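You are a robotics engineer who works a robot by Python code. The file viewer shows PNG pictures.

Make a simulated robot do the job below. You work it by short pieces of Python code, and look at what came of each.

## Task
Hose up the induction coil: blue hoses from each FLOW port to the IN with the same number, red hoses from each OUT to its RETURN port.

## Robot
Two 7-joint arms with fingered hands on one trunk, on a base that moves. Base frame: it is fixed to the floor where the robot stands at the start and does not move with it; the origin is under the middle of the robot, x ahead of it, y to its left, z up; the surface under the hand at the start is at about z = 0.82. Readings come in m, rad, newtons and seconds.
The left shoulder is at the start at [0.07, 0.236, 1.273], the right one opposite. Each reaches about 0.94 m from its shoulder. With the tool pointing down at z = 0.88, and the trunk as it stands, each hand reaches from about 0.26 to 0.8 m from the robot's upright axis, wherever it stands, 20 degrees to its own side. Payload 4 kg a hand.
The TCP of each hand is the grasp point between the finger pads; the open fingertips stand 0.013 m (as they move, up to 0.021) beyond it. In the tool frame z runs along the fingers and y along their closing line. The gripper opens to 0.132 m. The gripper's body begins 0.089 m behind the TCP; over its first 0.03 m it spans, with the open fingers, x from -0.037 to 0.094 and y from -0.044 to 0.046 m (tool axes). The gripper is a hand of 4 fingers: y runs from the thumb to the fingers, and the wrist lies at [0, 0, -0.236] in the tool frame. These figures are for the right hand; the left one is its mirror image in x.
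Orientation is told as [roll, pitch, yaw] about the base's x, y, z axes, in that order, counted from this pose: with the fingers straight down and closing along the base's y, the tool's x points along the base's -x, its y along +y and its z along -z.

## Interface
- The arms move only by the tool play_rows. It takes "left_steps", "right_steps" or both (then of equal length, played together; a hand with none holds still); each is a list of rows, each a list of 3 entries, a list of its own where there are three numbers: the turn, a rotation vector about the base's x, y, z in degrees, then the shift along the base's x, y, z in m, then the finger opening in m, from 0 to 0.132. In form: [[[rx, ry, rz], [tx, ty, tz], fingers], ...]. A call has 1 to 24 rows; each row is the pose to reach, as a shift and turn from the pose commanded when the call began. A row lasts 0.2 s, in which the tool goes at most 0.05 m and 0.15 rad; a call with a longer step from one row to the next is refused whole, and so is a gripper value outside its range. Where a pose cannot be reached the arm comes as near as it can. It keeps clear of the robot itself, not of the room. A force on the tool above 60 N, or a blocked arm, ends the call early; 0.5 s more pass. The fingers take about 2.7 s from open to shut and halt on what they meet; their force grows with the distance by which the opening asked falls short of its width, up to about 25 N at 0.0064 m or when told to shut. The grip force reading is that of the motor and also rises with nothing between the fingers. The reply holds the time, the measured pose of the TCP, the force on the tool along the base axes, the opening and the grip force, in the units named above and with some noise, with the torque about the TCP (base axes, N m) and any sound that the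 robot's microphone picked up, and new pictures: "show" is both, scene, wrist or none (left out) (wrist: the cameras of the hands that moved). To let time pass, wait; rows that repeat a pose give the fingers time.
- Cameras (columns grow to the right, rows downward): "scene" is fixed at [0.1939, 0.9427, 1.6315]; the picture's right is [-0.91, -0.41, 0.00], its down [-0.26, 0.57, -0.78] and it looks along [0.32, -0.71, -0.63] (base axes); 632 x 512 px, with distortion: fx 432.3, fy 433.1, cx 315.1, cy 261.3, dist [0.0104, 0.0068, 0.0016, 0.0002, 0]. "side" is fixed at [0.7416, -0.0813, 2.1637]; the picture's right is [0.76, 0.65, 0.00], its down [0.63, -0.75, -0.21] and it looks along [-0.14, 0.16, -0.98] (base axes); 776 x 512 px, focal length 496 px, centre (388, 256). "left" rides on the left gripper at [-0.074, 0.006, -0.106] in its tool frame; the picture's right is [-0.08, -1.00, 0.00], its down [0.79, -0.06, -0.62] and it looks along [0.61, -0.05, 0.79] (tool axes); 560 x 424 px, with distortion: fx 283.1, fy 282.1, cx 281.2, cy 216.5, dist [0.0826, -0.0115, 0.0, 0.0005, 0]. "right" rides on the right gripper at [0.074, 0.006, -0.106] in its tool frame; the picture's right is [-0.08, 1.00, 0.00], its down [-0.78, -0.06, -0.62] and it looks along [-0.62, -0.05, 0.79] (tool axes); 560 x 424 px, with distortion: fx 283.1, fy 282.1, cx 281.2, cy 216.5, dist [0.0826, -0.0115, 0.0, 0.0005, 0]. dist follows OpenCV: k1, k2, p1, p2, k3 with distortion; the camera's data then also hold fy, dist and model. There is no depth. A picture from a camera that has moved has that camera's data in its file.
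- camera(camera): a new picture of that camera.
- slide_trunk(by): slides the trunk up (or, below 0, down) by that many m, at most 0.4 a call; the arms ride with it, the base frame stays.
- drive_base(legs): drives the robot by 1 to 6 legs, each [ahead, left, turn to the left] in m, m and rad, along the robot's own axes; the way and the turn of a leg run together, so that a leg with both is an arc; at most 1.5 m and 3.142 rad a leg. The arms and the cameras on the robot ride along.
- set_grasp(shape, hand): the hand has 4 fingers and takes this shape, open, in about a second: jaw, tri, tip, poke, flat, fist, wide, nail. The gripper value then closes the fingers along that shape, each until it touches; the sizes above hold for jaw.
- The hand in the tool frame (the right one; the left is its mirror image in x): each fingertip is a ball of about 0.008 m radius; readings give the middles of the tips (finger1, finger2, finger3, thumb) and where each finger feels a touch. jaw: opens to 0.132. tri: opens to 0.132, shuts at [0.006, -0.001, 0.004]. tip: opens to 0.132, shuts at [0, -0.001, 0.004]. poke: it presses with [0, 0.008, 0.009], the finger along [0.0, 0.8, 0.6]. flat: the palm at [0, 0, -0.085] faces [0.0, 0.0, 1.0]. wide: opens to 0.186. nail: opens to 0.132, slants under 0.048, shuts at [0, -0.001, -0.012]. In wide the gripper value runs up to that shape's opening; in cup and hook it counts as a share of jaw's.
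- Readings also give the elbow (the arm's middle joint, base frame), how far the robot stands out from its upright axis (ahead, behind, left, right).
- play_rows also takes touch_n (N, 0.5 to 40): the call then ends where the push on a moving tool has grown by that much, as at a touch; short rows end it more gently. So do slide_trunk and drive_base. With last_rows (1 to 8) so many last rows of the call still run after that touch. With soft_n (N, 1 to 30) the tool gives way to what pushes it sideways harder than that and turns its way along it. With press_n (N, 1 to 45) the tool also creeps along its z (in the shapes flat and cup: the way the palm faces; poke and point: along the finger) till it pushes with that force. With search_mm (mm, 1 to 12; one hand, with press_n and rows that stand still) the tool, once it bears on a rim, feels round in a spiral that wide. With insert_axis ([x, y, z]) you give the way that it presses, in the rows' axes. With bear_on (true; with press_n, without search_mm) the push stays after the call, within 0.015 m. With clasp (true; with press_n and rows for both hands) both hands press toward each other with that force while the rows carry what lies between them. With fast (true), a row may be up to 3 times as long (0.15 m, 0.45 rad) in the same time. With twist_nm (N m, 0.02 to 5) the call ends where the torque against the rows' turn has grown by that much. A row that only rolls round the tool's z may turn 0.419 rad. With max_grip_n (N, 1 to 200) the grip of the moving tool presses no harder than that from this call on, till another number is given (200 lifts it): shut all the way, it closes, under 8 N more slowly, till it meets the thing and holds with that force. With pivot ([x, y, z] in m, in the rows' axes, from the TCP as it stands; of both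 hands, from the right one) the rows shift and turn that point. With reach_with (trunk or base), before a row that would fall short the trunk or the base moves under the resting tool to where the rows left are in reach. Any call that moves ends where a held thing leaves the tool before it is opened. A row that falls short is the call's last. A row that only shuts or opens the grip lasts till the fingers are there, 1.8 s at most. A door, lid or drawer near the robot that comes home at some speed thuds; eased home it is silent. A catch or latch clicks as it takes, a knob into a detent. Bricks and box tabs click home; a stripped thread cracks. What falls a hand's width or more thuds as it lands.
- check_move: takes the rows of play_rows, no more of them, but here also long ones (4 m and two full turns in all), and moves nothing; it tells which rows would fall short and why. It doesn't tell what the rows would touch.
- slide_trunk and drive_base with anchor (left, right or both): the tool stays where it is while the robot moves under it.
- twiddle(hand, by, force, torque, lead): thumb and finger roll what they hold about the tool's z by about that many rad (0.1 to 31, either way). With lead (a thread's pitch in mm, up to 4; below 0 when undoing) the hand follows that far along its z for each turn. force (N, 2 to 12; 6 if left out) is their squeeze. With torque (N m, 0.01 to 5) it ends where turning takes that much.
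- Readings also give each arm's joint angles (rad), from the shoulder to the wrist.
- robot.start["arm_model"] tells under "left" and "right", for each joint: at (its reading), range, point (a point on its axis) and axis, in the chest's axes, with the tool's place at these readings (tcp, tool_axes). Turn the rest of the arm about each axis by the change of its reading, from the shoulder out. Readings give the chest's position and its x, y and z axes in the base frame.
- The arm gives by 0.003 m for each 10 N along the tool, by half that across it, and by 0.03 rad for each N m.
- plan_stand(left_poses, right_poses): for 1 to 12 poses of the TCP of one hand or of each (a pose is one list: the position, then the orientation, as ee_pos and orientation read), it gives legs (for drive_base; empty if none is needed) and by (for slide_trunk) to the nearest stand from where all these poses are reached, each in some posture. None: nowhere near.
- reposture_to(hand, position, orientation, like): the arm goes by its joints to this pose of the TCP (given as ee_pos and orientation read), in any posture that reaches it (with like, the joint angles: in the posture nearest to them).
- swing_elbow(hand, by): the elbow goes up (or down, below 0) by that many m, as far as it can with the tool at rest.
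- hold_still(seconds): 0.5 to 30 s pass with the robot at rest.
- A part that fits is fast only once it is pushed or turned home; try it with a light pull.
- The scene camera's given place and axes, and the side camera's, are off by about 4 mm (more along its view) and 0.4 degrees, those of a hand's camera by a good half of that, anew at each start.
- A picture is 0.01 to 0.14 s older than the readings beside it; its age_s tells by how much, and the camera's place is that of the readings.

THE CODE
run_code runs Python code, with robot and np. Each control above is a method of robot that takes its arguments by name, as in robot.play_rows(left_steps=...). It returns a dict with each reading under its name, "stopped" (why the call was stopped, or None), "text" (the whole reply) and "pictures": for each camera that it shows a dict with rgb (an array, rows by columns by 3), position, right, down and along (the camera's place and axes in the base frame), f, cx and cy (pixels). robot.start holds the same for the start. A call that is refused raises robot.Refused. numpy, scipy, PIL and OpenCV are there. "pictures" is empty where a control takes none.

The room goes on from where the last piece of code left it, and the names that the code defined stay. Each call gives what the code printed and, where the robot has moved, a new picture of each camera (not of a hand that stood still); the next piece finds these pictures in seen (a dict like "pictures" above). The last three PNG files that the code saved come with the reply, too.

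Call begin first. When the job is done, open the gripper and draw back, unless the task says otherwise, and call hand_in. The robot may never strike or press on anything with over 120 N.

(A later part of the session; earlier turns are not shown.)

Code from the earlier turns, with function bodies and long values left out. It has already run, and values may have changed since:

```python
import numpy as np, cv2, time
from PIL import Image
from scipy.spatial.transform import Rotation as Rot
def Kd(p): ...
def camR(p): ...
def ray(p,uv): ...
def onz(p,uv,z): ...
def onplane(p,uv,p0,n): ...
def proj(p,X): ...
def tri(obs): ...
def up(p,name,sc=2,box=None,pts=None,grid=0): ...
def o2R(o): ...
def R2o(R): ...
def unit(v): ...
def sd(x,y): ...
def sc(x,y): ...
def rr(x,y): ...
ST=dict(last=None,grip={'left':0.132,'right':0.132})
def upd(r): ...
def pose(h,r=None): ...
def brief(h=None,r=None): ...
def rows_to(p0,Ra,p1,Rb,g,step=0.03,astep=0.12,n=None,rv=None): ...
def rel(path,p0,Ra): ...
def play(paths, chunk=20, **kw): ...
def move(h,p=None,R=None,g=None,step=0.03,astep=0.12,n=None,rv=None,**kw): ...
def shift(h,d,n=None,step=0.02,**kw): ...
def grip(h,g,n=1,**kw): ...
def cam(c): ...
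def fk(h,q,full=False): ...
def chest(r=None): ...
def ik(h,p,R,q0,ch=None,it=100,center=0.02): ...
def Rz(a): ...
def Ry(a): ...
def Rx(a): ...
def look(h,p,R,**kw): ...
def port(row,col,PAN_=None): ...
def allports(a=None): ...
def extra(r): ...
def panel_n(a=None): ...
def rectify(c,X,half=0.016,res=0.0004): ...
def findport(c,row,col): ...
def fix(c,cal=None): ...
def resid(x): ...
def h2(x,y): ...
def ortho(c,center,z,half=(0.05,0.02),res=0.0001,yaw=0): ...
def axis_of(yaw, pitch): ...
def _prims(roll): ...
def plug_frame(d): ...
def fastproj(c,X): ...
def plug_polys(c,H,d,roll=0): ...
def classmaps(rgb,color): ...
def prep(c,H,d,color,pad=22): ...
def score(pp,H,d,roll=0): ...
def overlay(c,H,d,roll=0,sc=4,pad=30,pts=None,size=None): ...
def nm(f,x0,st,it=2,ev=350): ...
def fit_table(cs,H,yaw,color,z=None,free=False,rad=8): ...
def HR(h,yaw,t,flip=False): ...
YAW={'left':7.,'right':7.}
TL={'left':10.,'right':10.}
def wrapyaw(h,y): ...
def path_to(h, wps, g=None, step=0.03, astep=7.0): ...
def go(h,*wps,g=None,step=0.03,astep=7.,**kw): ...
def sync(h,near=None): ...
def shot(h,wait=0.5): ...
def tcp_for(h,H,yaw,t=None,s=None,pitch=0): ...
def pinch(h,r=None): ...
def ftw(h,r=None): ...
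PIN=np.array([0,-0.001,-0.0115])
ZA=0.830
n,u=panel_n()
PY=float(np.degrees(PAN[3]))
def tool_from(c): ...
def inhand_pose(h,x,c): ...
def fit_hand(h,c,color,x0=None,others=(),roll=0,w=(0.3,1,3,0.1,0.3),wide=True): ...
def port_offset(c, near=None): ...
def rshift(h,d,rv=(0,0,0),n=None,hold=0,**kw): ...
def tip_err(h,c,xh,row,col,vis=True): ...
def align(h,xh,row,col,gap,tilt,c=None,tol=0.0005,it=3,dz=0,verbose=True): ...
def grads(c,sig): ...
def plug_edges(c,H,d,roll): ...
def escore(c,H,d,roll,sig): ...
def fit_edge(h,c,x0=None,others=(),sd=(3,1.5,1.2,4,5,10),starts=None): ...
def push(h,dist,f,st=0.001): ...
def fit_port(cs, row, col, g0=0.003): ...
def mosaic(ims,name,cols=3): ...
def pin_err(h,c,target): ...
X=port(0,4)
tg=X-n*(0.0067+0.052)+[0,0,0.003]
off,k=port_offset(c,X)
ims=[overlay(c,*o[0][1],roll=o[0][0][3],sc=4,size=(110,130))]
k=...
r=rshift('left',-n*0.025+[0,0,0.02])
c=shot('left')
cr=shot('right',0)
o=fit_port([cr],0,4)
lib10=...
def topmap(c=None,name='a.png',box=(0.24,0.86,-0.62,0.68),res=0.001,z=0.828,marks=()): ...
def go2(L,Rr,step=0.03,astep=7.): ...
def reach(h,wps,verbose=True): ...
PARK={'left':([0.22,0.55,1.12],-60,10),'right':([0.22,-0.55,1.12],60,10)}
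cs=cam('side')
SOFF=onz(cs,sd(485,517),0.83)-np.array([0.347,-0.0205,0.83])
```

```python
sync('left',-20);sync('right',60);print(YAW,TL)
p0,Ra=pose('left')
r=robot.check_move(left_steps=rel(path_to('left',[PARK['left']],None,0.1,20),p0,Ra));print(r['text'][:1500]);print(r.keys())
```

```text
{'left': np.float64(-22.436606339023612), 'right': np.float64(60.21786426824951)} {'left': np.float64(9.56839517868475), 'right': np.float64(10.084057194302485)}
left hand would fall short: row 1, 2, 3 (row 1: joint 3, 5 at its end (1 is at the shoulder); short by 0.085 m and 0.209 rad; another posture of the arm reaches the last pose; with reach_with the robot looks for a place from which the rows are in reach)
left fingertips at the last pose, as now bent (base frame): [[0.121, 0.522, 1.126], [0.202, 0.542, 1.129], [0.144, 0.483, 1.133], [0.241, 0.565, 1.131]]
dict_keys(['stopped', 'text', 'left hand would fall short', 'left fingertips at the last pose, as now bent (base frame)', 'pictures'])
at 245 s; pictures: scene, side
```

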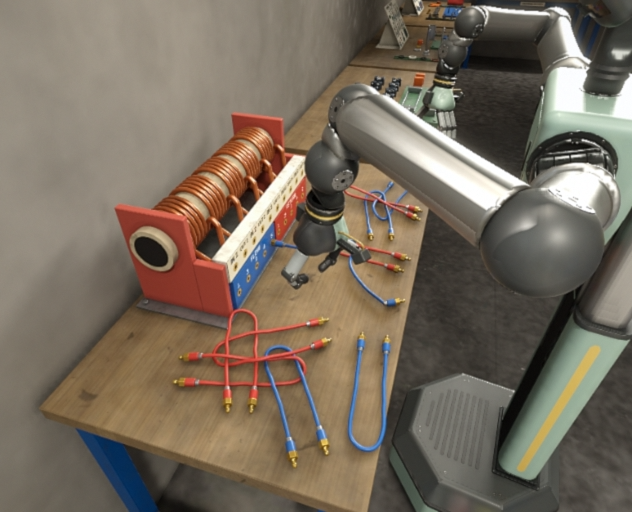

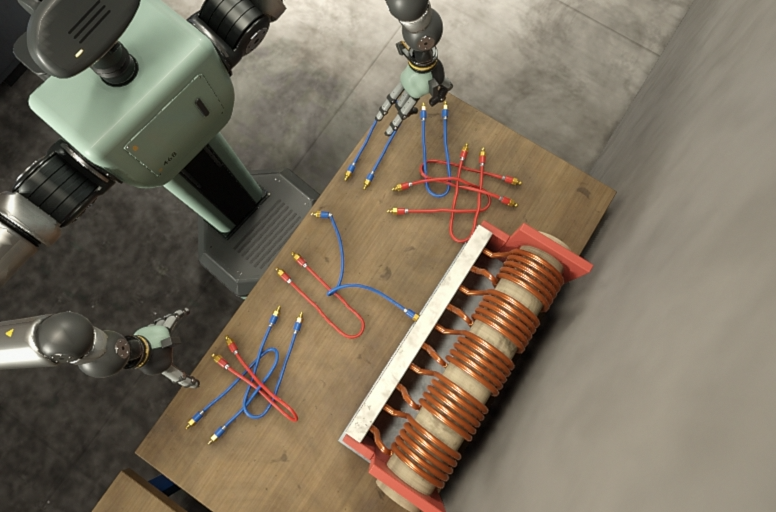

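```python
lib11=r'''
import pickle
TILT=3;SG=0.029
STD={'ee_pos','orientation','force','mean force','torque','grip_width','grip_force','shape','fingertips','touch','joint angles','elbow'}
HEARD=[]
def extra(r):
    for l in r['text'].split('\n'):
        k=l.split(':')[0]
        if not l.strip() or 'joints allow' in l or k in('clock','robot x, y, heading','stands out','chest position','chest axes') or k.startswith('trunk travel'): continue
        if '_' in k and k.split('_',1)[0] in('left','right') and k.split('_',1)[1] in STD: continue
        if 'changed by as much as was asked' in l: l=l.split(':')[0]+' (touch)'
        print('  >',l[:260])
def upd(r):
    ST['last']=r
    if 'heard' in r and (not HEARD or HEARD[-1]!=(r.get('clock'),r['heard'])): HEARD.append((r.get('clock'),r['heard']))
    return r
class Abort(Exception): pass
def feasible(h,wps,verbose=True):
    p0,Ra=pose(h)
    for st,an in ((0.06,15),(0.1,25),(0.2,40)):
        pa=path_to(h,wps,None,st,an)
        if len(pa)<=24: break
    r=robot.check_move(**{h+'_steps':rel(pa,p0,Ra)})
    bad=[v for k,v in r.items() if 'fall short' in k]
    if bad and verbose: print('SHORT',h,bad)
    return not bad
def go(h,*wps,g=None,step=0.03,astep=7.,check=True,**kw):
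    if check and not feasible(h,wps): raise Abort('path')
    r=play({h:path_to(h,wps,g,step,astep)},**kw);extra(r)
    p,R=pose(h);e=np.linalg.norm(p-wps[-1][0]);ea=np.degrees(Rot.from_matrix(R@HR(h,*wps[-1][1:]).T).magnitude())
    if e>0.008 or ea>3 or r['stopped']:
        sync(h,wps[-1][1])
        if not kw.get('touch_n'): print('OFF TARGET',h,round(e,4),round(ea,1),r[h+'_joint angles']);raise Abort('off')
    else: YAW[h],TL[h]=wps[-1][1],wps[-1][2]
    return r
def fit_lying(c,H,yaw,color,rad=12,dyaw=(0,)):
    b=[fit_table([c],H,yaw+a,color,rad=rad) for a in dyaw];H,yaw,_,v=max(b,key=lambda t:t[3])
    def un(x): return H+np.array([x[0],x[1],x[3]])/1000,axis_of(yaw+x[2],x[4])
    f=lambda x,sig:-escore(c,*un(x),x[5],sig)+0.7*((x[3]/.7)**2+(x[4]/2)**2+(x[5]/20)**2)
    res=[]
    for ro in (0,20,-20):
        x,_=nm(lambda x:f(x,1.4),[0,0,0,0,0,ro],[1.5,1.5,3,.7,2,8],it=1,ev=150);res.append((_,x))
    x,e=nm(lambda x:f(x,.9),min(res,key=lambda a:a[0])[1],[1,1,2,.5,2,5],it=2,ev=200)
    Hh,d=un(x);return dict(H=Hh,d=d,yaw=yaw+x[2],pitch=x[4],roll=x[5],v=v,e=-e)
def footprint(h,H,yaw,g=0.028):
    p=tcp_for(h,H,yaw);R=HR(h,yaw,TILT)
    pts=[[0,g/2+.008,-.012],[0,g/2+.036,-.012],[0,-g/2-.009,-.012],[0,-g/2-.038,-.012],[.023,.102,-.012],[-.023,.102,-.012]]
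    return np.array([p+R@np.array(q) for q in pts])
G={}
def shape_nail(h):
    if ST['last'][h+'_shape']!='nail':
        upd(robot.set_grasp(shape='nail',hand=h));ST['grip'][h]=0.132
def hover(h,H,yaw,color,via=(),dz=0.06,rad=12,dyaw=(0,),name='a.png',show=True):
    H=np.array([H[0],H[1],ZA]);yaw=wrapyaw(h,yaw);shape_nail(h);p=tcp_for(h,H,yaw)
    zz=max(pose(h)[0][2],0.97) if np.linalg.norm((pose(h)[0]-p)[:2])>0.05 else p[2]+dz
    go(h,*via,([p[0],p[1],min(zz,1.0)],yaw,TILT),(p+[0,0,dz],yaw,TILT),g=0.028)
    c=shot(h);f=fit_lying(c,H,yaw,color,rad,dyaw);G[h]=dict(f,color=color)
    print('hover',np.round(f['H'],4),'yaw %.1f pitch %.1f roll %.1f v %.0f e %.0f'%(f['yaw'],f['pitch'],f['roll'],f['v'],f['e']))
    if show:
        im=up(c,None,2,(0,0,560,300),pts=proj(c,footprint(h,f['H'],f['yaw'])))
        for cl,q in plug_polys(c,f['H'],f['d'],f['roll']): cv2.polylines(im,[np.round(((q+.5)*2-.5)*16).astype(np.int32)],True,(0,255,0),1,cv2.LINE_AA,4)
        Image.fromarray(im).save(name)
    return f
def roll_rv(h,yaw,deg):  # lifts the finger side
    return axis_of(yaw,0)*deg*(1 if h=='right' else -1)
def grab(h,roll=1.5,force=14,lift=0.04,gopen=0.028,s=None,zmax=0.0045):
    f=G[h];col=f['color'];s=SG if s is None else s;ims=[]
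    def aim(c,f,dz):
        p,R=tool_from(c);Rw=Rot.from_rotvec(roll_rv(h,f['yaw'],roll),degrees=True).as_matrix()@HR(h,f['yaw'],TILT)
        tg=f['H']-axis_of(f['yaw'],0)*s-Rw@PIN+[0,0,dz]
        return tg-p,np.degrees(Rot.from_matrix(Rw@R.T).as_rotvec())
    ST['grip'][h]=gopen
    c=shot(h,0);r=rshift(h,*aim(c,f,0.024),touch_n=5) if False else rshift(h,*aim(c,f,0.024));extra(r)
    c=shot(h);f=fit_lying(c,f['H'],f['yaw'],col,rad=4);G[h]=dict(f,color=col);YAW[h]=f['yaw'];TL[h]=TILT
    ims.append(overlay(c,f['H'],f['d'],f['roll'],sc=3,size=(170,150)))
    d,rv=aim(c,f,0.018);r=rshift(h,d,rv);extra(r)
    r=rshift(h,[0,0,-0.022],n=11,touch_n=3)
    r=upd(robot.play_rows(**{h+'_steps':[[[0,0,0],[0,0,0],gopen]]*6},press_n=3));extra(r)
    c=shot(h,0);p,R=tool_from(c);zb=(p+R@PIN)[2]-f['H'][2]
    print('down: ball height %.1f mm'%(zb*1000),r[h+'_force'],r.get(h+'_touch'))
    ims.append(overlay(c,f['H'],f['d'],f['roll'],sc=3,size=(170,150)))
    if zb>zmax:
        mosaic(ims,'b.png');rshift(h,[0,0,0.03]);raise Abort('blocked above the bench')
    r=grip(h,0.0,2,max_grip_n=force,press_n=3);extra(r)
    r=rshift(h,[0,0,lift],n=int(lift/0.008));extra(r)
    c=shot(h);xh,v=fit_edge(h,c,[s*1000,0.9*(1 if h=='left' else -1),-6,0,0,0]);G[h]['xh']=xh
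    print('held w',r[h+'_grip_width'],'gf',r[h+'_grip_force'],'xh',np.round(xh,1),'e %.0f'%v)
    ims.append(overlay(c,*inhand_pose(h,xh,c),roll=xh[5],sc=3,size=(170,150)));mosaic(ims,'b.png')
    if ST['last'][h+'_grip_width']<0.006: raise Abort('nothing held')
    return xh
def port_offset(c,near=None,skip=None):
    n,u=panel_n();D=[];W=[]
    for r_ in (0,1):
        for c_ in range(10):
            X=port(r_,c_)
            if near is not None and np.linalg.norm(X-near)<0.01 and skip is None: continue
            o=findport(c,r_,c_)
            if o is not None and o[1]>0.0036:
                D.append(onplane(c,o[0],X,n)-X);W.append(1. if near is None else 1/(0.04+np.linalg.norm(X-near))**2)
    if not D: return np.zeros(3),0
    return np.average(D,0,W),len(D)
'''
open('lib11.py','w').write(lib11); exec(lib11)
go('left',([0.50,0.36,1.05],-22,10))
go('right',([0.45,-0.15,1.0],90,5))
f=hover('right',[0.3628,-0.0216],176.4,'red')
```

```text
hover [ 0.3605 -0.0217  0.8306] yaw 176.4 pitch 0.9 roll 6.0 v 1483 e 75
at 256 s; pictures: scene, right, left, side, a.png
```

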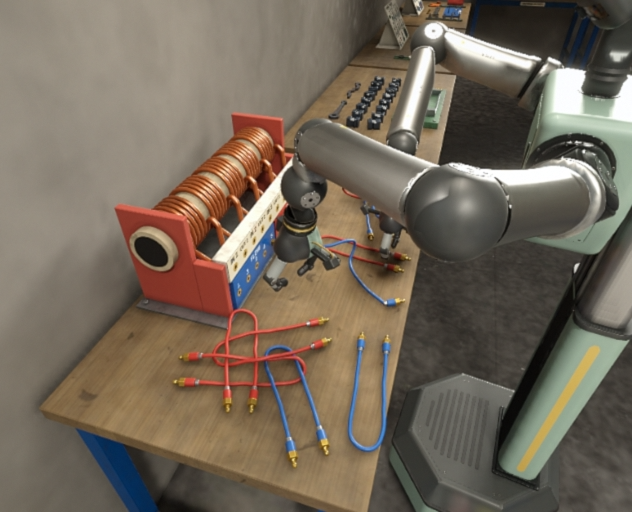

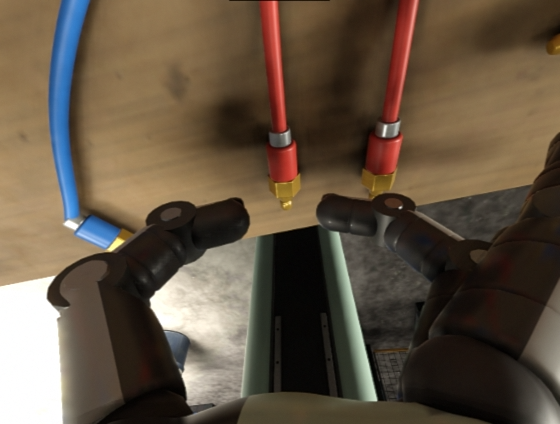

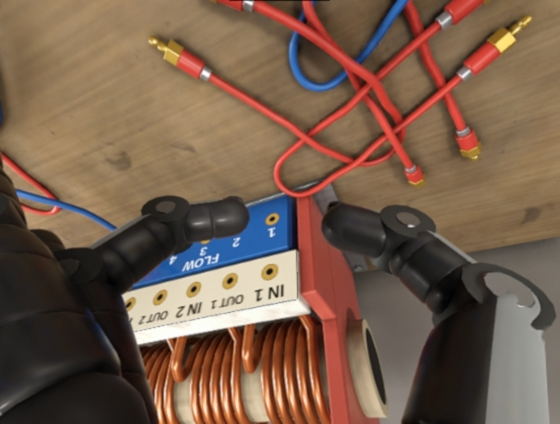

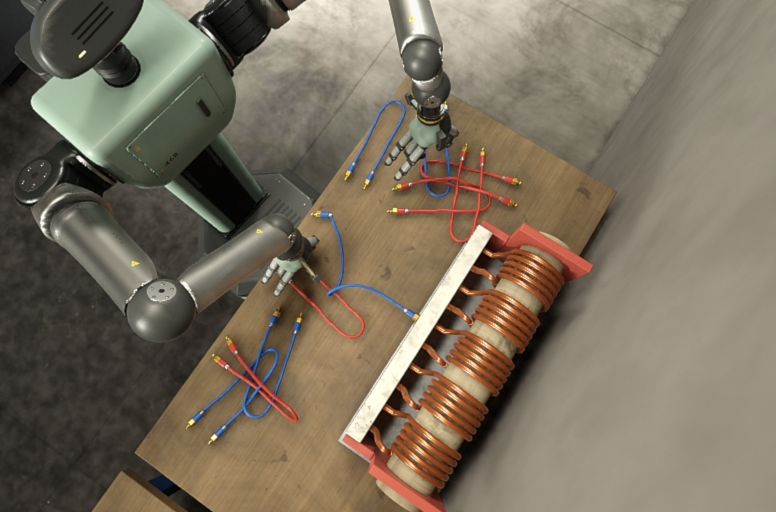

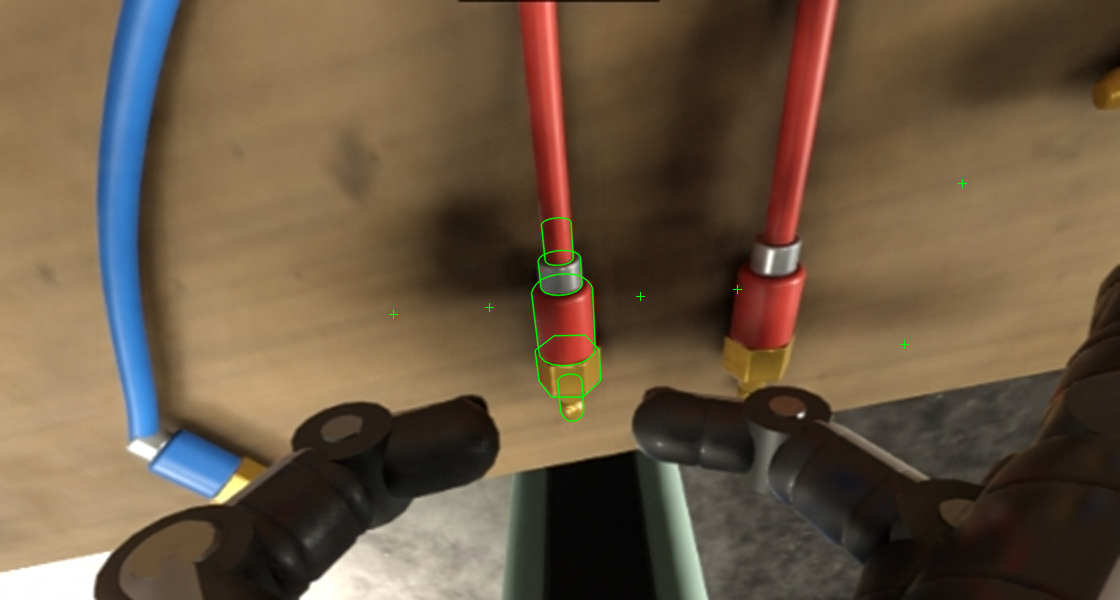

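```python
xh=grab('right',gopen=0.027)
```

```text
down: ball height -2.2 mm [-0.4, 0.6, 3.1] [None, None, None, [0.0013, -0.0221, -0.0031]]
held w 0.0128 gf 14.1 xh [33.7  0.2 -1.9 -0.5  2.  13.7] e 121
at 266 s; pictures: scene, right, side, b.png
```

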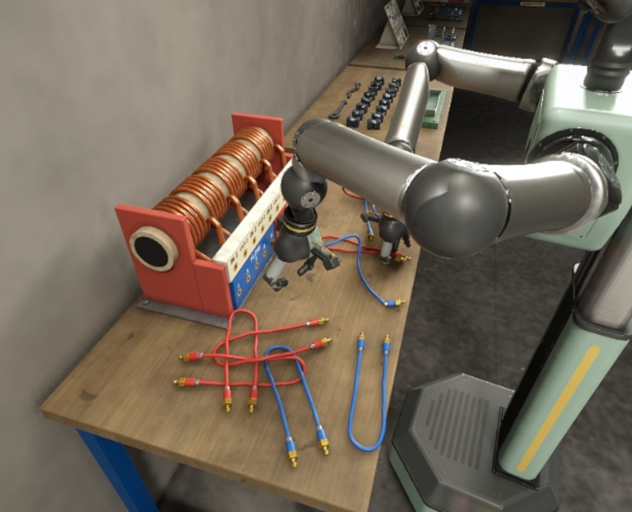

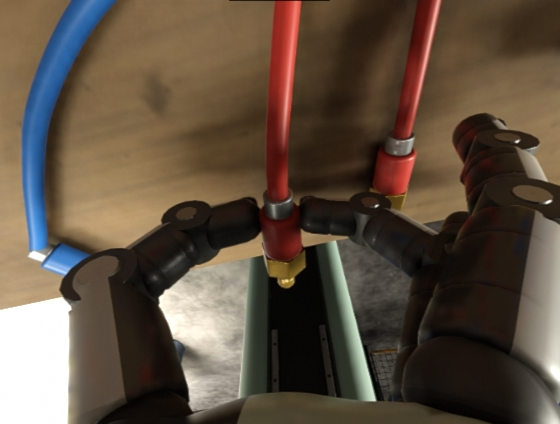

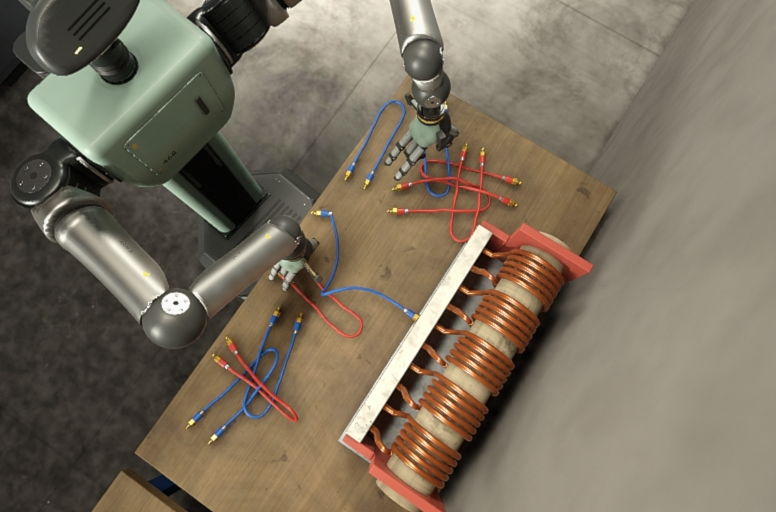

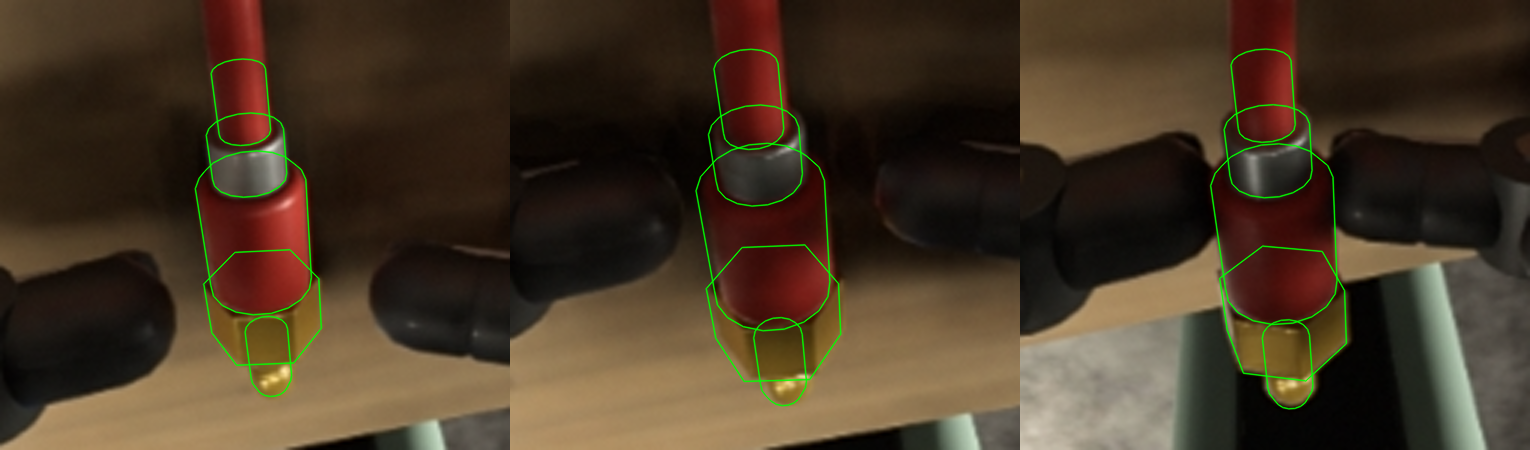

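```python
ZT=0.820;ZA=0.829
for k in range(2):
    r=upd(robot.hold_still(seconds=1));print(r['right_fingertips'],r['right_touch'],r['right_grip_width'])
c=shot('right',0)
for x0 in ([29,-.9,-6,0,0,10],[34,-.9,-1,0,0,10]):
    print(fit_edge('right',c,x0,sd=(10,3,6,6,10,20)))
```

```text
[[0.0233, 0.0788, 0.0032], [-0.0001, 0.0126, -0.0115], [-0.0222, 0.0868, 0.0009], [-0.0002, -0.0183, -0.0135]] [None, [0.0, 0.0072, -0.0136], None, [0.0005, -0.011, -0.0112]] 0.0128
[[0.0233, 0.0788, 0.0032], [-0.0001, 0.0142, -0.0106], [-0.0222, 0.0868, 0.0009], [-0.0001, -0.0174, -0.0119]] [None, [-0.0001, 0.0083, -0.0113], None, [0.0002, -0.01, -0.0109]] 0.0119
(array([31.732 ,  0.4198, -0.5322, -0.6981,  1.5653, 14.6618]), np.float64(143.37914158788158))
(array([31.707 ,  0.4074, -0.4701, -0.6391,  1.4955, 14.7134]), np.float64(144.13911039771918))
at 268 s; pictures: scene, side
```

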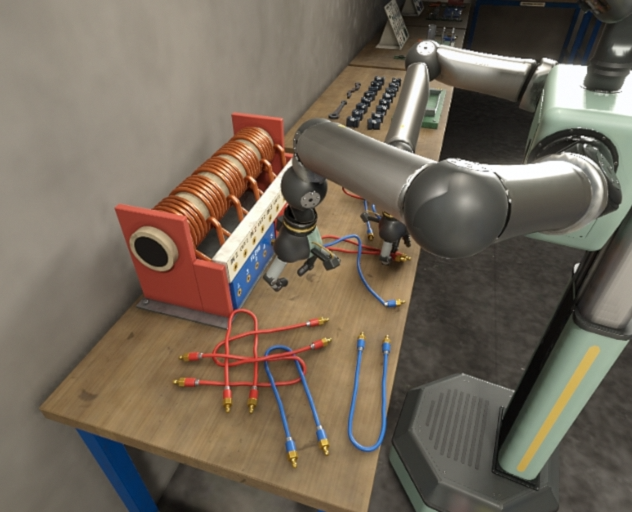

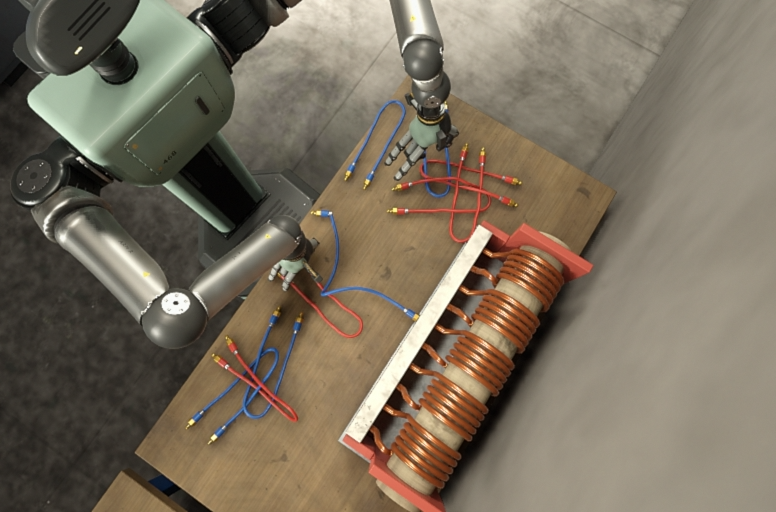

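```python
def refit(h,c=None,sd=(6,2,4,5,8,15)):
    c=c or shot(h);xh,v=fit_edge(h,c,G[h]['xh'],sd=sd);G[h]['xh']=xh
    print('xh',np.round(xh,1),'e %.0f'%v,'w',ST['last'][h+'_grip_width']);return overlay(c,*inhand_pose(h,xh,c),roll=xh[5],sc=3,size=(130,150))
G['right']['xh']=np.array([31.7,.4,-.5,-.7,1.5,14.7])
go('right',([0.42,-0.11,0.87],176,3),([0.46,-0.12,1.0],176,5),step=0.02);ims=[refit('right')]
go('right',([0.48,-0.11,1.12],176,8),step=0.02);ims.append(refit('right'))
mosaic(ims,'a.png')
```

```text
xh [30.   0.6  1.2 -0.6  1.8 13.8] e 169 w 0.0117
xh [29.6  0.4  1.9 -0.4  2.1 14.4] e 170 w 0.0118
at 275 s; pictures: scene, right, side, a.png
```

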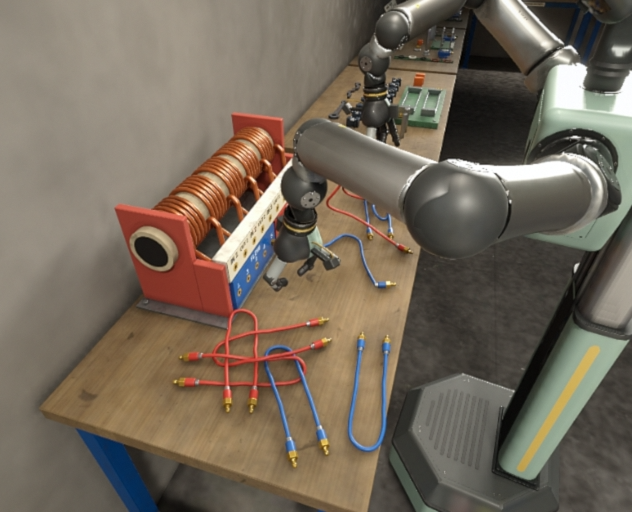

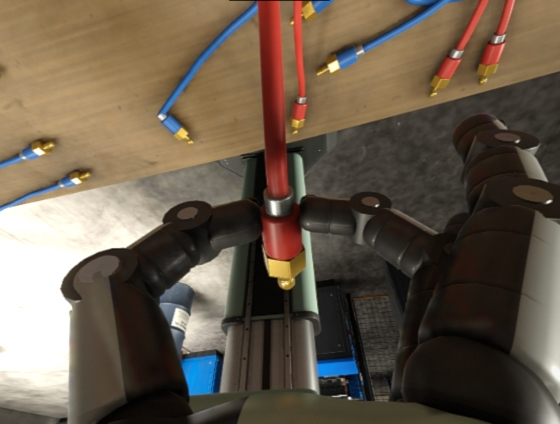

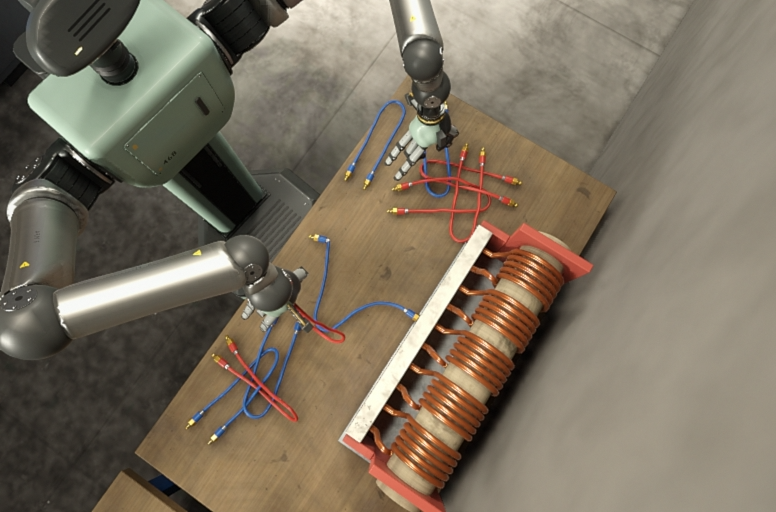

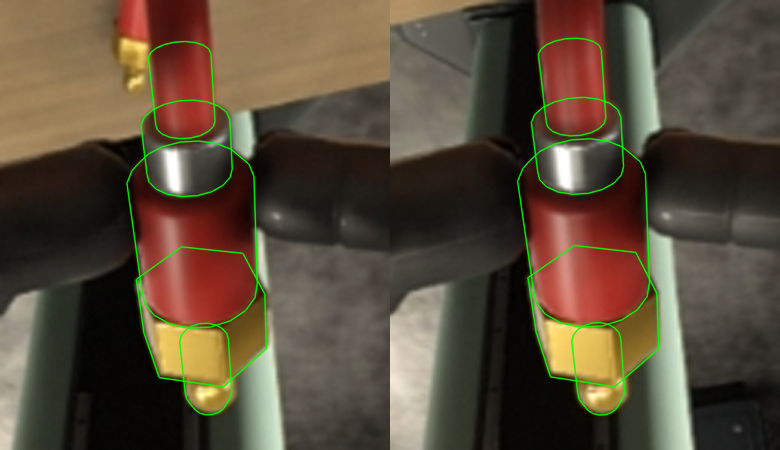

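```python
go('left',([0.50,0.20,1.0],-80,30))
c=shot('left');up(np.rot90(c['rgb'],2),'a.png',3,(120,80,460,400))
up(cam('side'),'b.png',5,(240,220,440,400))
```

```text
at 278 s; pictures: scene, left, side, a.png, b.png
```

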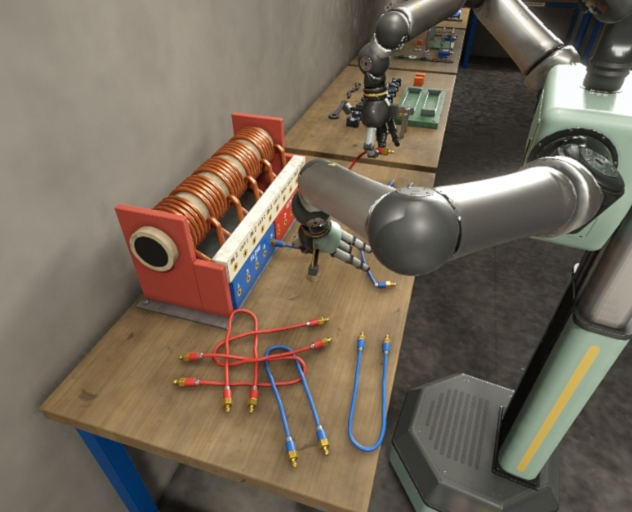

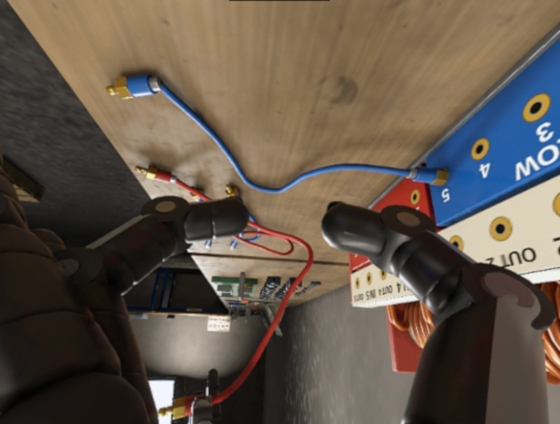

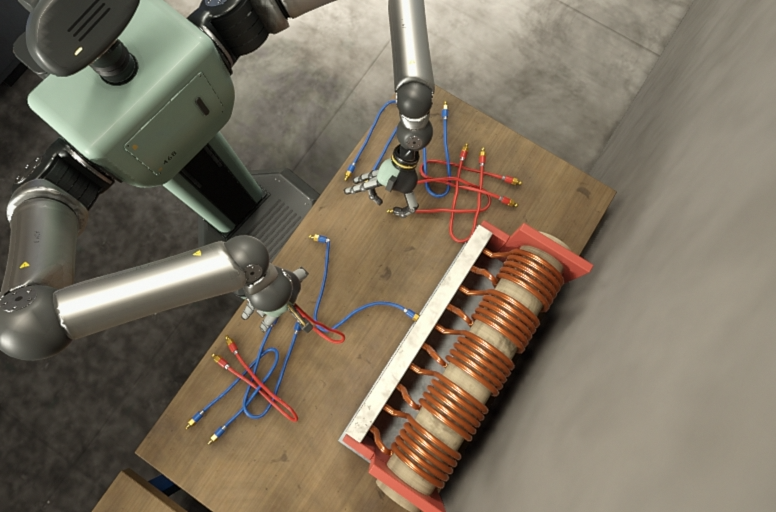

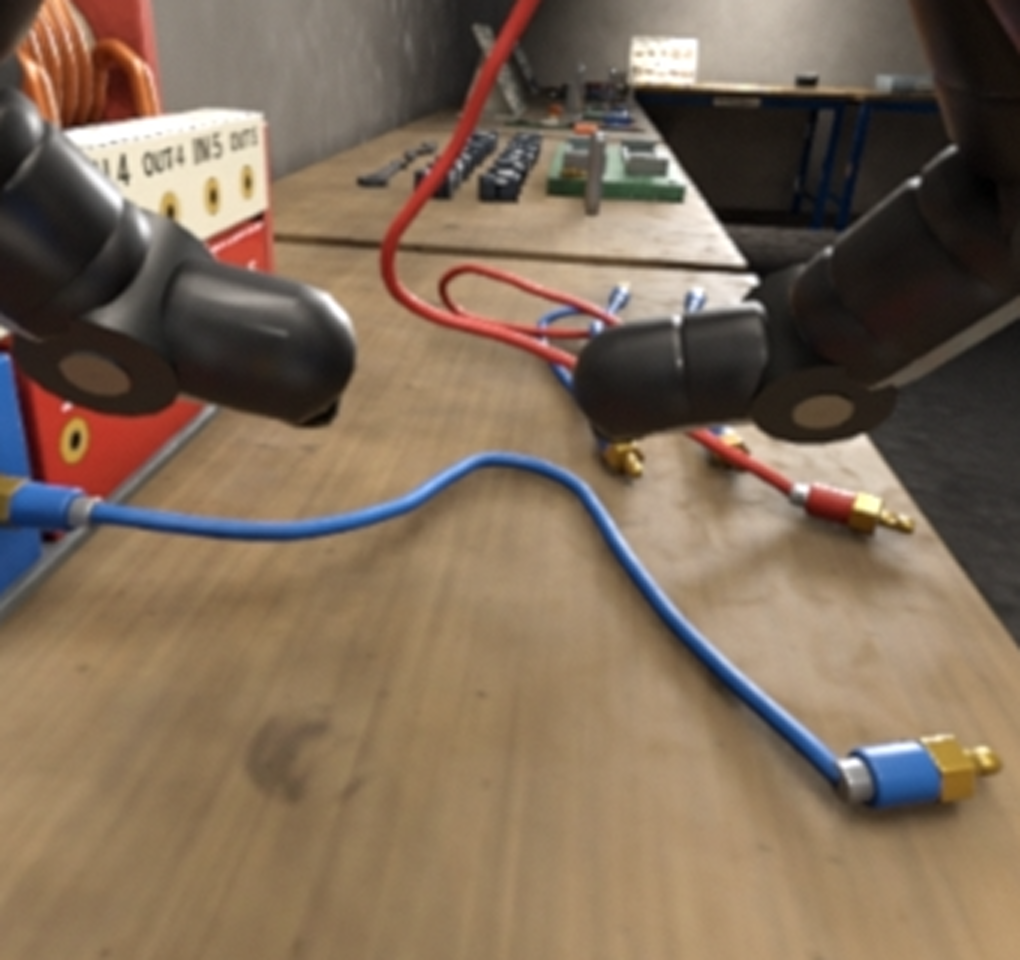

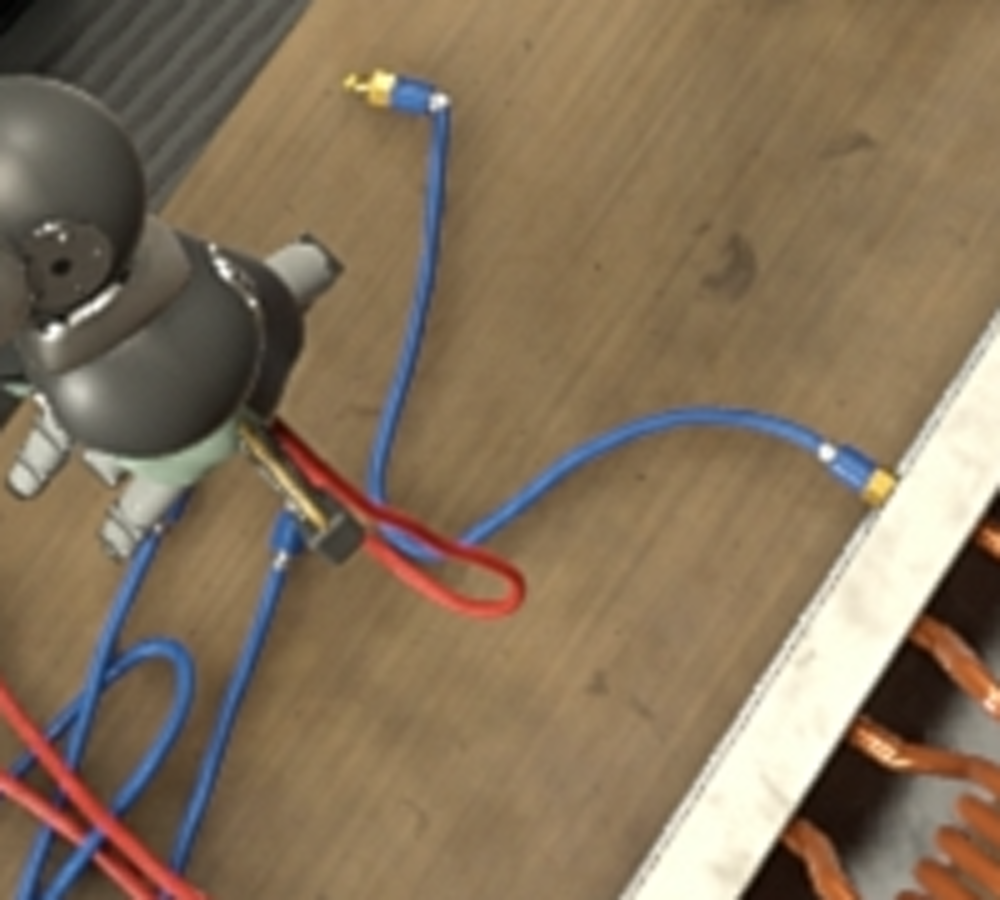

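```python
lib12=r'''
def ins_tilt(h,row): return float(np.clip(2.5-G[h]['xh'][4],2 if row==0 else -6,14))
def front(h,row,col,gap=0.04,dz=0.0):
    n,u=panel_n();xh=G[h]['xh'];t=ins_tilt(h,row);yaw=PY-xh[3];R=HR(h,yaw,t);F=R@HR(h,0,0).T
    a=R@PIN+F@np.array([0,xh[1],xh[2]])/1000+F@axis_of(xh[3],xh[4])*(xh[0]/1000+0.016)
    return port(row,col)-n*gap-a+[0,0,dz],yaw,t
def align(h,row,col,gap,c=None,tol=0.0006,it=2,off=None):
    n,u=panel_n();xh=G[h]['xh'];tilt=ins_tilt(h,row);X=port(row,col)
    for k in range(it+1):
        if c is None: c=shot(h,0.5)
        o,m=port_offset(c,X)
        if m>=1 and np.linalg.norm(o)<0.006: G[h]['off']=o if m>=2 else (o+G[h].get('off',o))/2
        o=G[h].get('off',np.zeros(3));H,d=inhand_pose(h,xh,c);T=H+d*0.016-(X+o)
        e=np.array([T@n+gap,T@u,T[2]]);p,R=tool_from(c);rv=Rot.from_matrix(HR(h,PY-xh[3],tilt)@R.T)
        done=k==it or (np.abs(e[1:]).max()<tol and abs(e[0])<0.0015 and rv.magnitude()<0.025)
        if done: print(' aligned',gap,np.round(e*1000,1),'ang',round(np.degrees(rv.magnitude()),1),'off',np.round(o*1000,1),m);break
        a=H+d*0.016-p
        if rv.magnitude()<0.015: rv=Rot.identity()
        r=rshift(h,-(e[0]*n+e[1]*u+np.array([0,0,e[2]]))-(rv.apply(a)-a),np.degrees(rv.as_rotvec()));extra(r);c=None
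    YAW[h],TL[h]=PY-xh[3],tilt
    return c
def held_ov(h,c,row=None,col=None,sc=3):
    xh=G[h]['xh'];pts=None if row is None else proj(c,port(row,col)+G[h].get('off',0))
    return overlay(c,*inhand_pose(h,xh,c),roll=xh[5],sc=sc,size=(130,160),pts=pts)
def lineup(h,row,col):
    G[h].pop('off',None);c=shot(h);refit(h,c);ims=[held_ov(h,c,row,col)]
    c=align(h,row,col,0.016,c=c,tol=0.001);refit(h,c,sd=(1.5,1,1.2,2,2,5));ims.append(held_ov(h,c,row,col))
    c=align(h,row,col,0.004,c=c);ims.append(held_ov(h,c,row,col));G[h]['ims']=ims
    return ims
def fn(h,r=None):
    r=r or ST['last'];return -np.array(r.get(h+'_mean force',r[h+'_force']))@panel_n()[0]
def depth(h,c,row,col):
    H,d=inhand_pose(h,G[h]['xh'],c);T=H+d*0.016-port(row,col)-G[h].get('off',0);n,u=panel_n();return np.array([T@n,T@u,T[2]])*1000
def stage1(h,row,col,fmax=9):
    n,u=panel_n();ims=G[h].get('ims',[])[-1:];log=[]
    for k,st in enumerate([0.007,0.003,0.003,0.002,0.002,0.002,0.002,0.002]):
        r=rshift(h,n*st,n=max(2,int(st/0.0015)),hold=2);extra(r);c=shot(h,0);D=depth(h,c,row,col);F=fn(h,r);log.append((round(D[0],1),round(F,1)))
        if F>fmax or D[0]>10.5 or (F>3.5 and D[0]<3.5): break
    print(' stage1',[(float(a),float(b)) for a,b in log],np.round(D,1),r[h+'_force']);ims.append(held_ov(h,c,row,col));G[h]['ims']=ims
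    G[h]['depth']=D[0]
    if D[0]<6.5:
        rshift(h,-n*(0.006+max(0,D[0])/1000+F*0.0005));ims.append(held_ov(h,shot(h),row,col));mosaic(ims,'b.png',4);raise Abort('missed the hole')
def relax(h,lim=2.5):
    n,u=panel_n()
    for k in range(6):
        F=fn(h)
        if F<lim:break
        r=rshift(h,-n*max(0.001,F*0.00042),hold=2)
def stage2(h,row,col,gopen=0.025,fmax=36,tilt=10,release=True):
    n,u=panel_n();X=port(row,col)+G[h].get('off',0);ims=G[h].get('ims',[])
    if release:
        relax(h);r=grip(h,gopen,2);extra(r)
    c=shot(h,0);p,R=tool_from(c);Rw=HR(h,PY,tilt)
    tg=X-n*(0.016-G[h]['depth']/1000+0.056)+[0,0,0.003]
    r=rshift(h,tg-Rw@PIN-p,np.degrees(Rot.from_matrix(Rw@R.T).as_rotvec()),n=4);extra(r);YAW[h],TL[h]=PY,tilt
    c=shot(h);o=fit_port([c],row,col)[0];print(' released: gap,yaw,pitch',np.round(o[0][:3],1));ims.append(overlay(c,*o[1],roll=o[0][3],sc=3,size=(130,160)))
    if not(o[0][0]<11.5 and abs(o[0][1])<7 and abs(o[0][2])<8):
        mosaic(ims,'b.png',4);raise Abort('plug not standing in the port')
    p,R=tool_from(c);r=rshift(h,X-n*(o[0][0]/1000+0.054)+[0,0,0.003]-(p+R@PIN))
    r=grip(h,0.005,2,max_grip_n=22);extra(r);log=[];snap=False
    for k in range(11):
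        r=rshift(h,n*(0.005 if fn(h)<12 else 0.003),n=3,hold=2);extra(r);c=shot(h,0);p,R=tool_from(c);s_=(X-p-R@PIN)@n*1000;F=fn(h,r);log.append((round(float(s_),1),round(float(F),1)))
        if 'snap' in str(r.get('heard','')): snap=True
        if snap or F>fmax or s_<38: break
    if snap and F<26: r=rshift(h,n*0.002,n=2,hold=2);extra(r);log.append(round(float(fn(h,r)),1))
    print(' stage2',log,r.get(h+'_touch'))
    ims.append(up(c,None,3,(215,150,345,310)))
    relax(h,6);r=grip(h,0.022,1);r=rshift(h,-n*0.008+[0,0,0.012],n=3);extra(r)
    c=shot(h);o=fit_port([c],row,col)[0];print(' after: snap',snap,'gap,yaw,pitch',np.round(o[0][:3],1));ims.append(overlay(c,*o[1],roll=o[0][3],sc=3,size=(130,160)))
    mosaic(ims[-4:],'b.png',4)
    if not snap: raise Abort('no snap')
    DONE[(row,col)]=G[h]['color']
    r=rshift(h,-n*0.01+[0,0,0.06]);extra(r)
'''
open('lib12.py','w').write(lib12); exec(lib12)
DONE={(0,4):'blue'}
go('left',([0.50,0.33,1.05],-60,20))
go('right',([0.55,-0.04,1.10],90,5),([0.61,-0.01,1.0],PY,3),front('right',0,5,0.04,0.01),step=0.02,astep=6)
mosaic(lineup('right',0,5),'a.png');brief('right')
```

```text
xh [32.2  0.1 -1.5  0.5  2.2 15. ] e 88 w 0.0123
 aligned 0.016 [ 3.2  0.8 -1.2] ang 0.6 off [-0.2  1.3  1. ] 1
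xh [32.5  0.2 -1.4 -0.1  1.6 15.1] e 82 w 0.0123
 aligned 0.004 [ 2.  -0.8  1.2] ang 0.5 off [-0.1  0.8  0.2] 1
right p [0.6827, -0.0005, 0.8596] o [-0.2 -2.3  7. ] F [-0.6, 0.3, -0.9] T [0.02, -0.01, -0.01] w 0.0123 gf 13.8 q [ 1.49 -0.31 -2.45  0.41 -1.02  0.68  0.86]
at 295 s; pictures: scene, right, left, side, a.png
```

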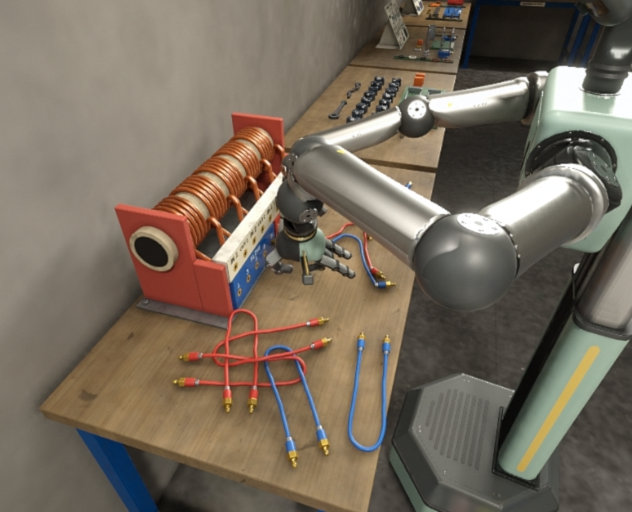

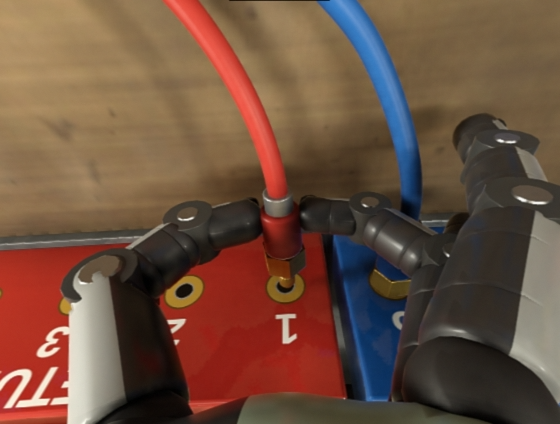

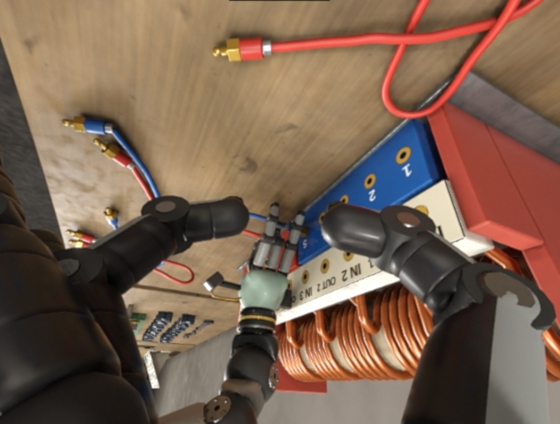

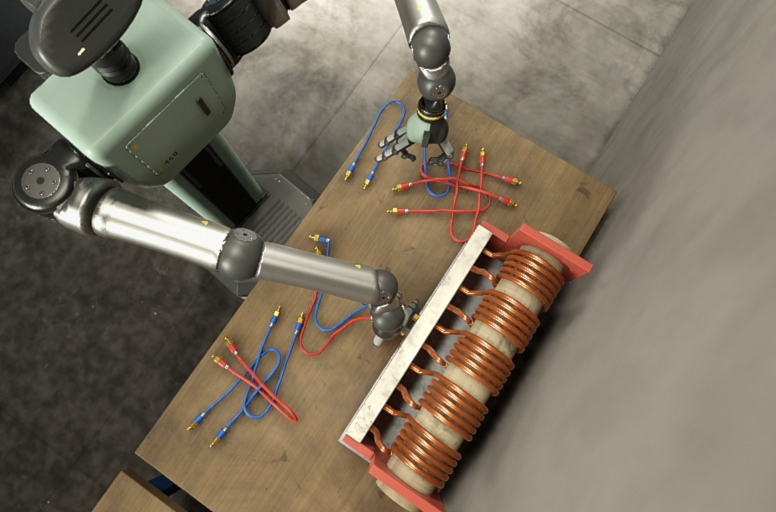

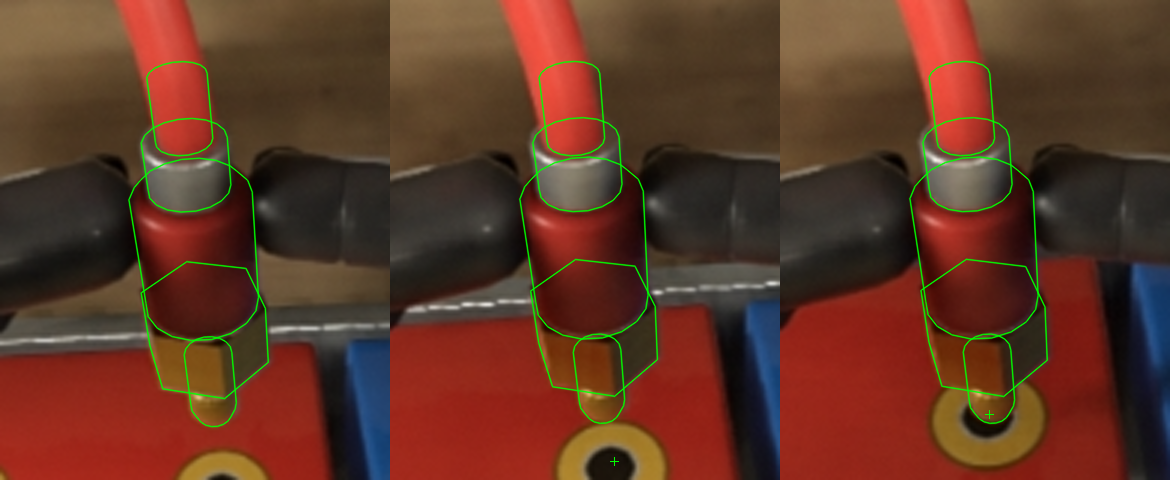

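```python
lib13=r'''
def dz_touch(h,r=None):
    t=(r or ST['last']).get(h+'_touch')
    if not t or t[1] is None or t[3] is None: return None
    return -1000*((t[1][2]+t[3][2])/2-PIN[2])
def refit(h,c=None,sd=(6,2,4,5,8,15)):
    c=c or shot(h);x0=G[h]['xh'].copy();sd=list(sd);dz=dz_touch(h,c['r'])
    if dz is not None:
        G[h].setdefault('dzs',[]).append(dz);dz=float(np.mean(G[h]['dzs'][-3:]));x0[0]-=(dz-x0[2])*1.0;x0[2]=dz;sd[2]=0.3
    xh,v=fit_edge(h,c,x0,sd=sd);G[h]['xh']=xh
    print(' xh',np.round(xh,1),'e %.0f'%v,'dz',None if dz is None else round(dz,1),'w',ST['last'][h+'_grip_width']);return overlay(c,*inhand_pose(h,xh,c),roll=xh[5],sc=3,size=(130,150))
'''
open('lib13.py','w').write(lib13); exec(lib13)
rshift('right',-n*0.015)
r=upd(robot.slide_trunk(by=-0.08,anchor='right'));extra(r);brief('right')
ims=lineup('right',0,5);mosaic(ims,'a.png')
stage1('right',0,5);stage2('right',0,5)
```

```text
right p [0.6672, -0.0033, 0.8611] o [-0.2 -2.3  7. ] F [0.0, -0.3, -0.7] T [0.02, 0.01, 0.06] w 0.0123 gf 14.0 q [ 1.66 -0.14 -2.09  0.72 -1.24  0.42  0.8 ]
 xh [30.8  0.2  0.3  0.1  0.6 15.5] e 89 dz 0.3 w 0.0123
 aligned 0.016 [-0.2 -0.3  0.2] ang 0.5 off [-0.2  1.6  0.3] 1
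 xh [31.   0.2  0.1  0.8 -0.1 16. ] e 87 dz 0.2 w 0.0123
 aligned 0.004 [-1.4 -0.2 -0. ] ang 0.4 off [-0.2  1.4  0.4] 1
 stage1 [(1.9, -0.3), (4.4, -0.3), (6.9, 1.5), (7.0, 4.6), (10.1, 7.0), (12.0, 4.5)] [12.   1.2 -0.2] [-4.5, -1.2, -1.0]
 released: gap,yaw,pitch [7.2 0.7 3.4]
  > heard: snap
 stage2 [(57.1, -0.1), (54.4, 7.3), (54.8, 19.2), (51.7, 24.3), (52.3, 27.8), (48.9, 29.2)] [None, None, None, [-0.0045, -0.0055, -0.0027]]
 after: snap True gap,yaw,pitch [-0.8  0.3  1.5]
at 328 s; pictures: scene, right, left, side, a.png, b.png
```

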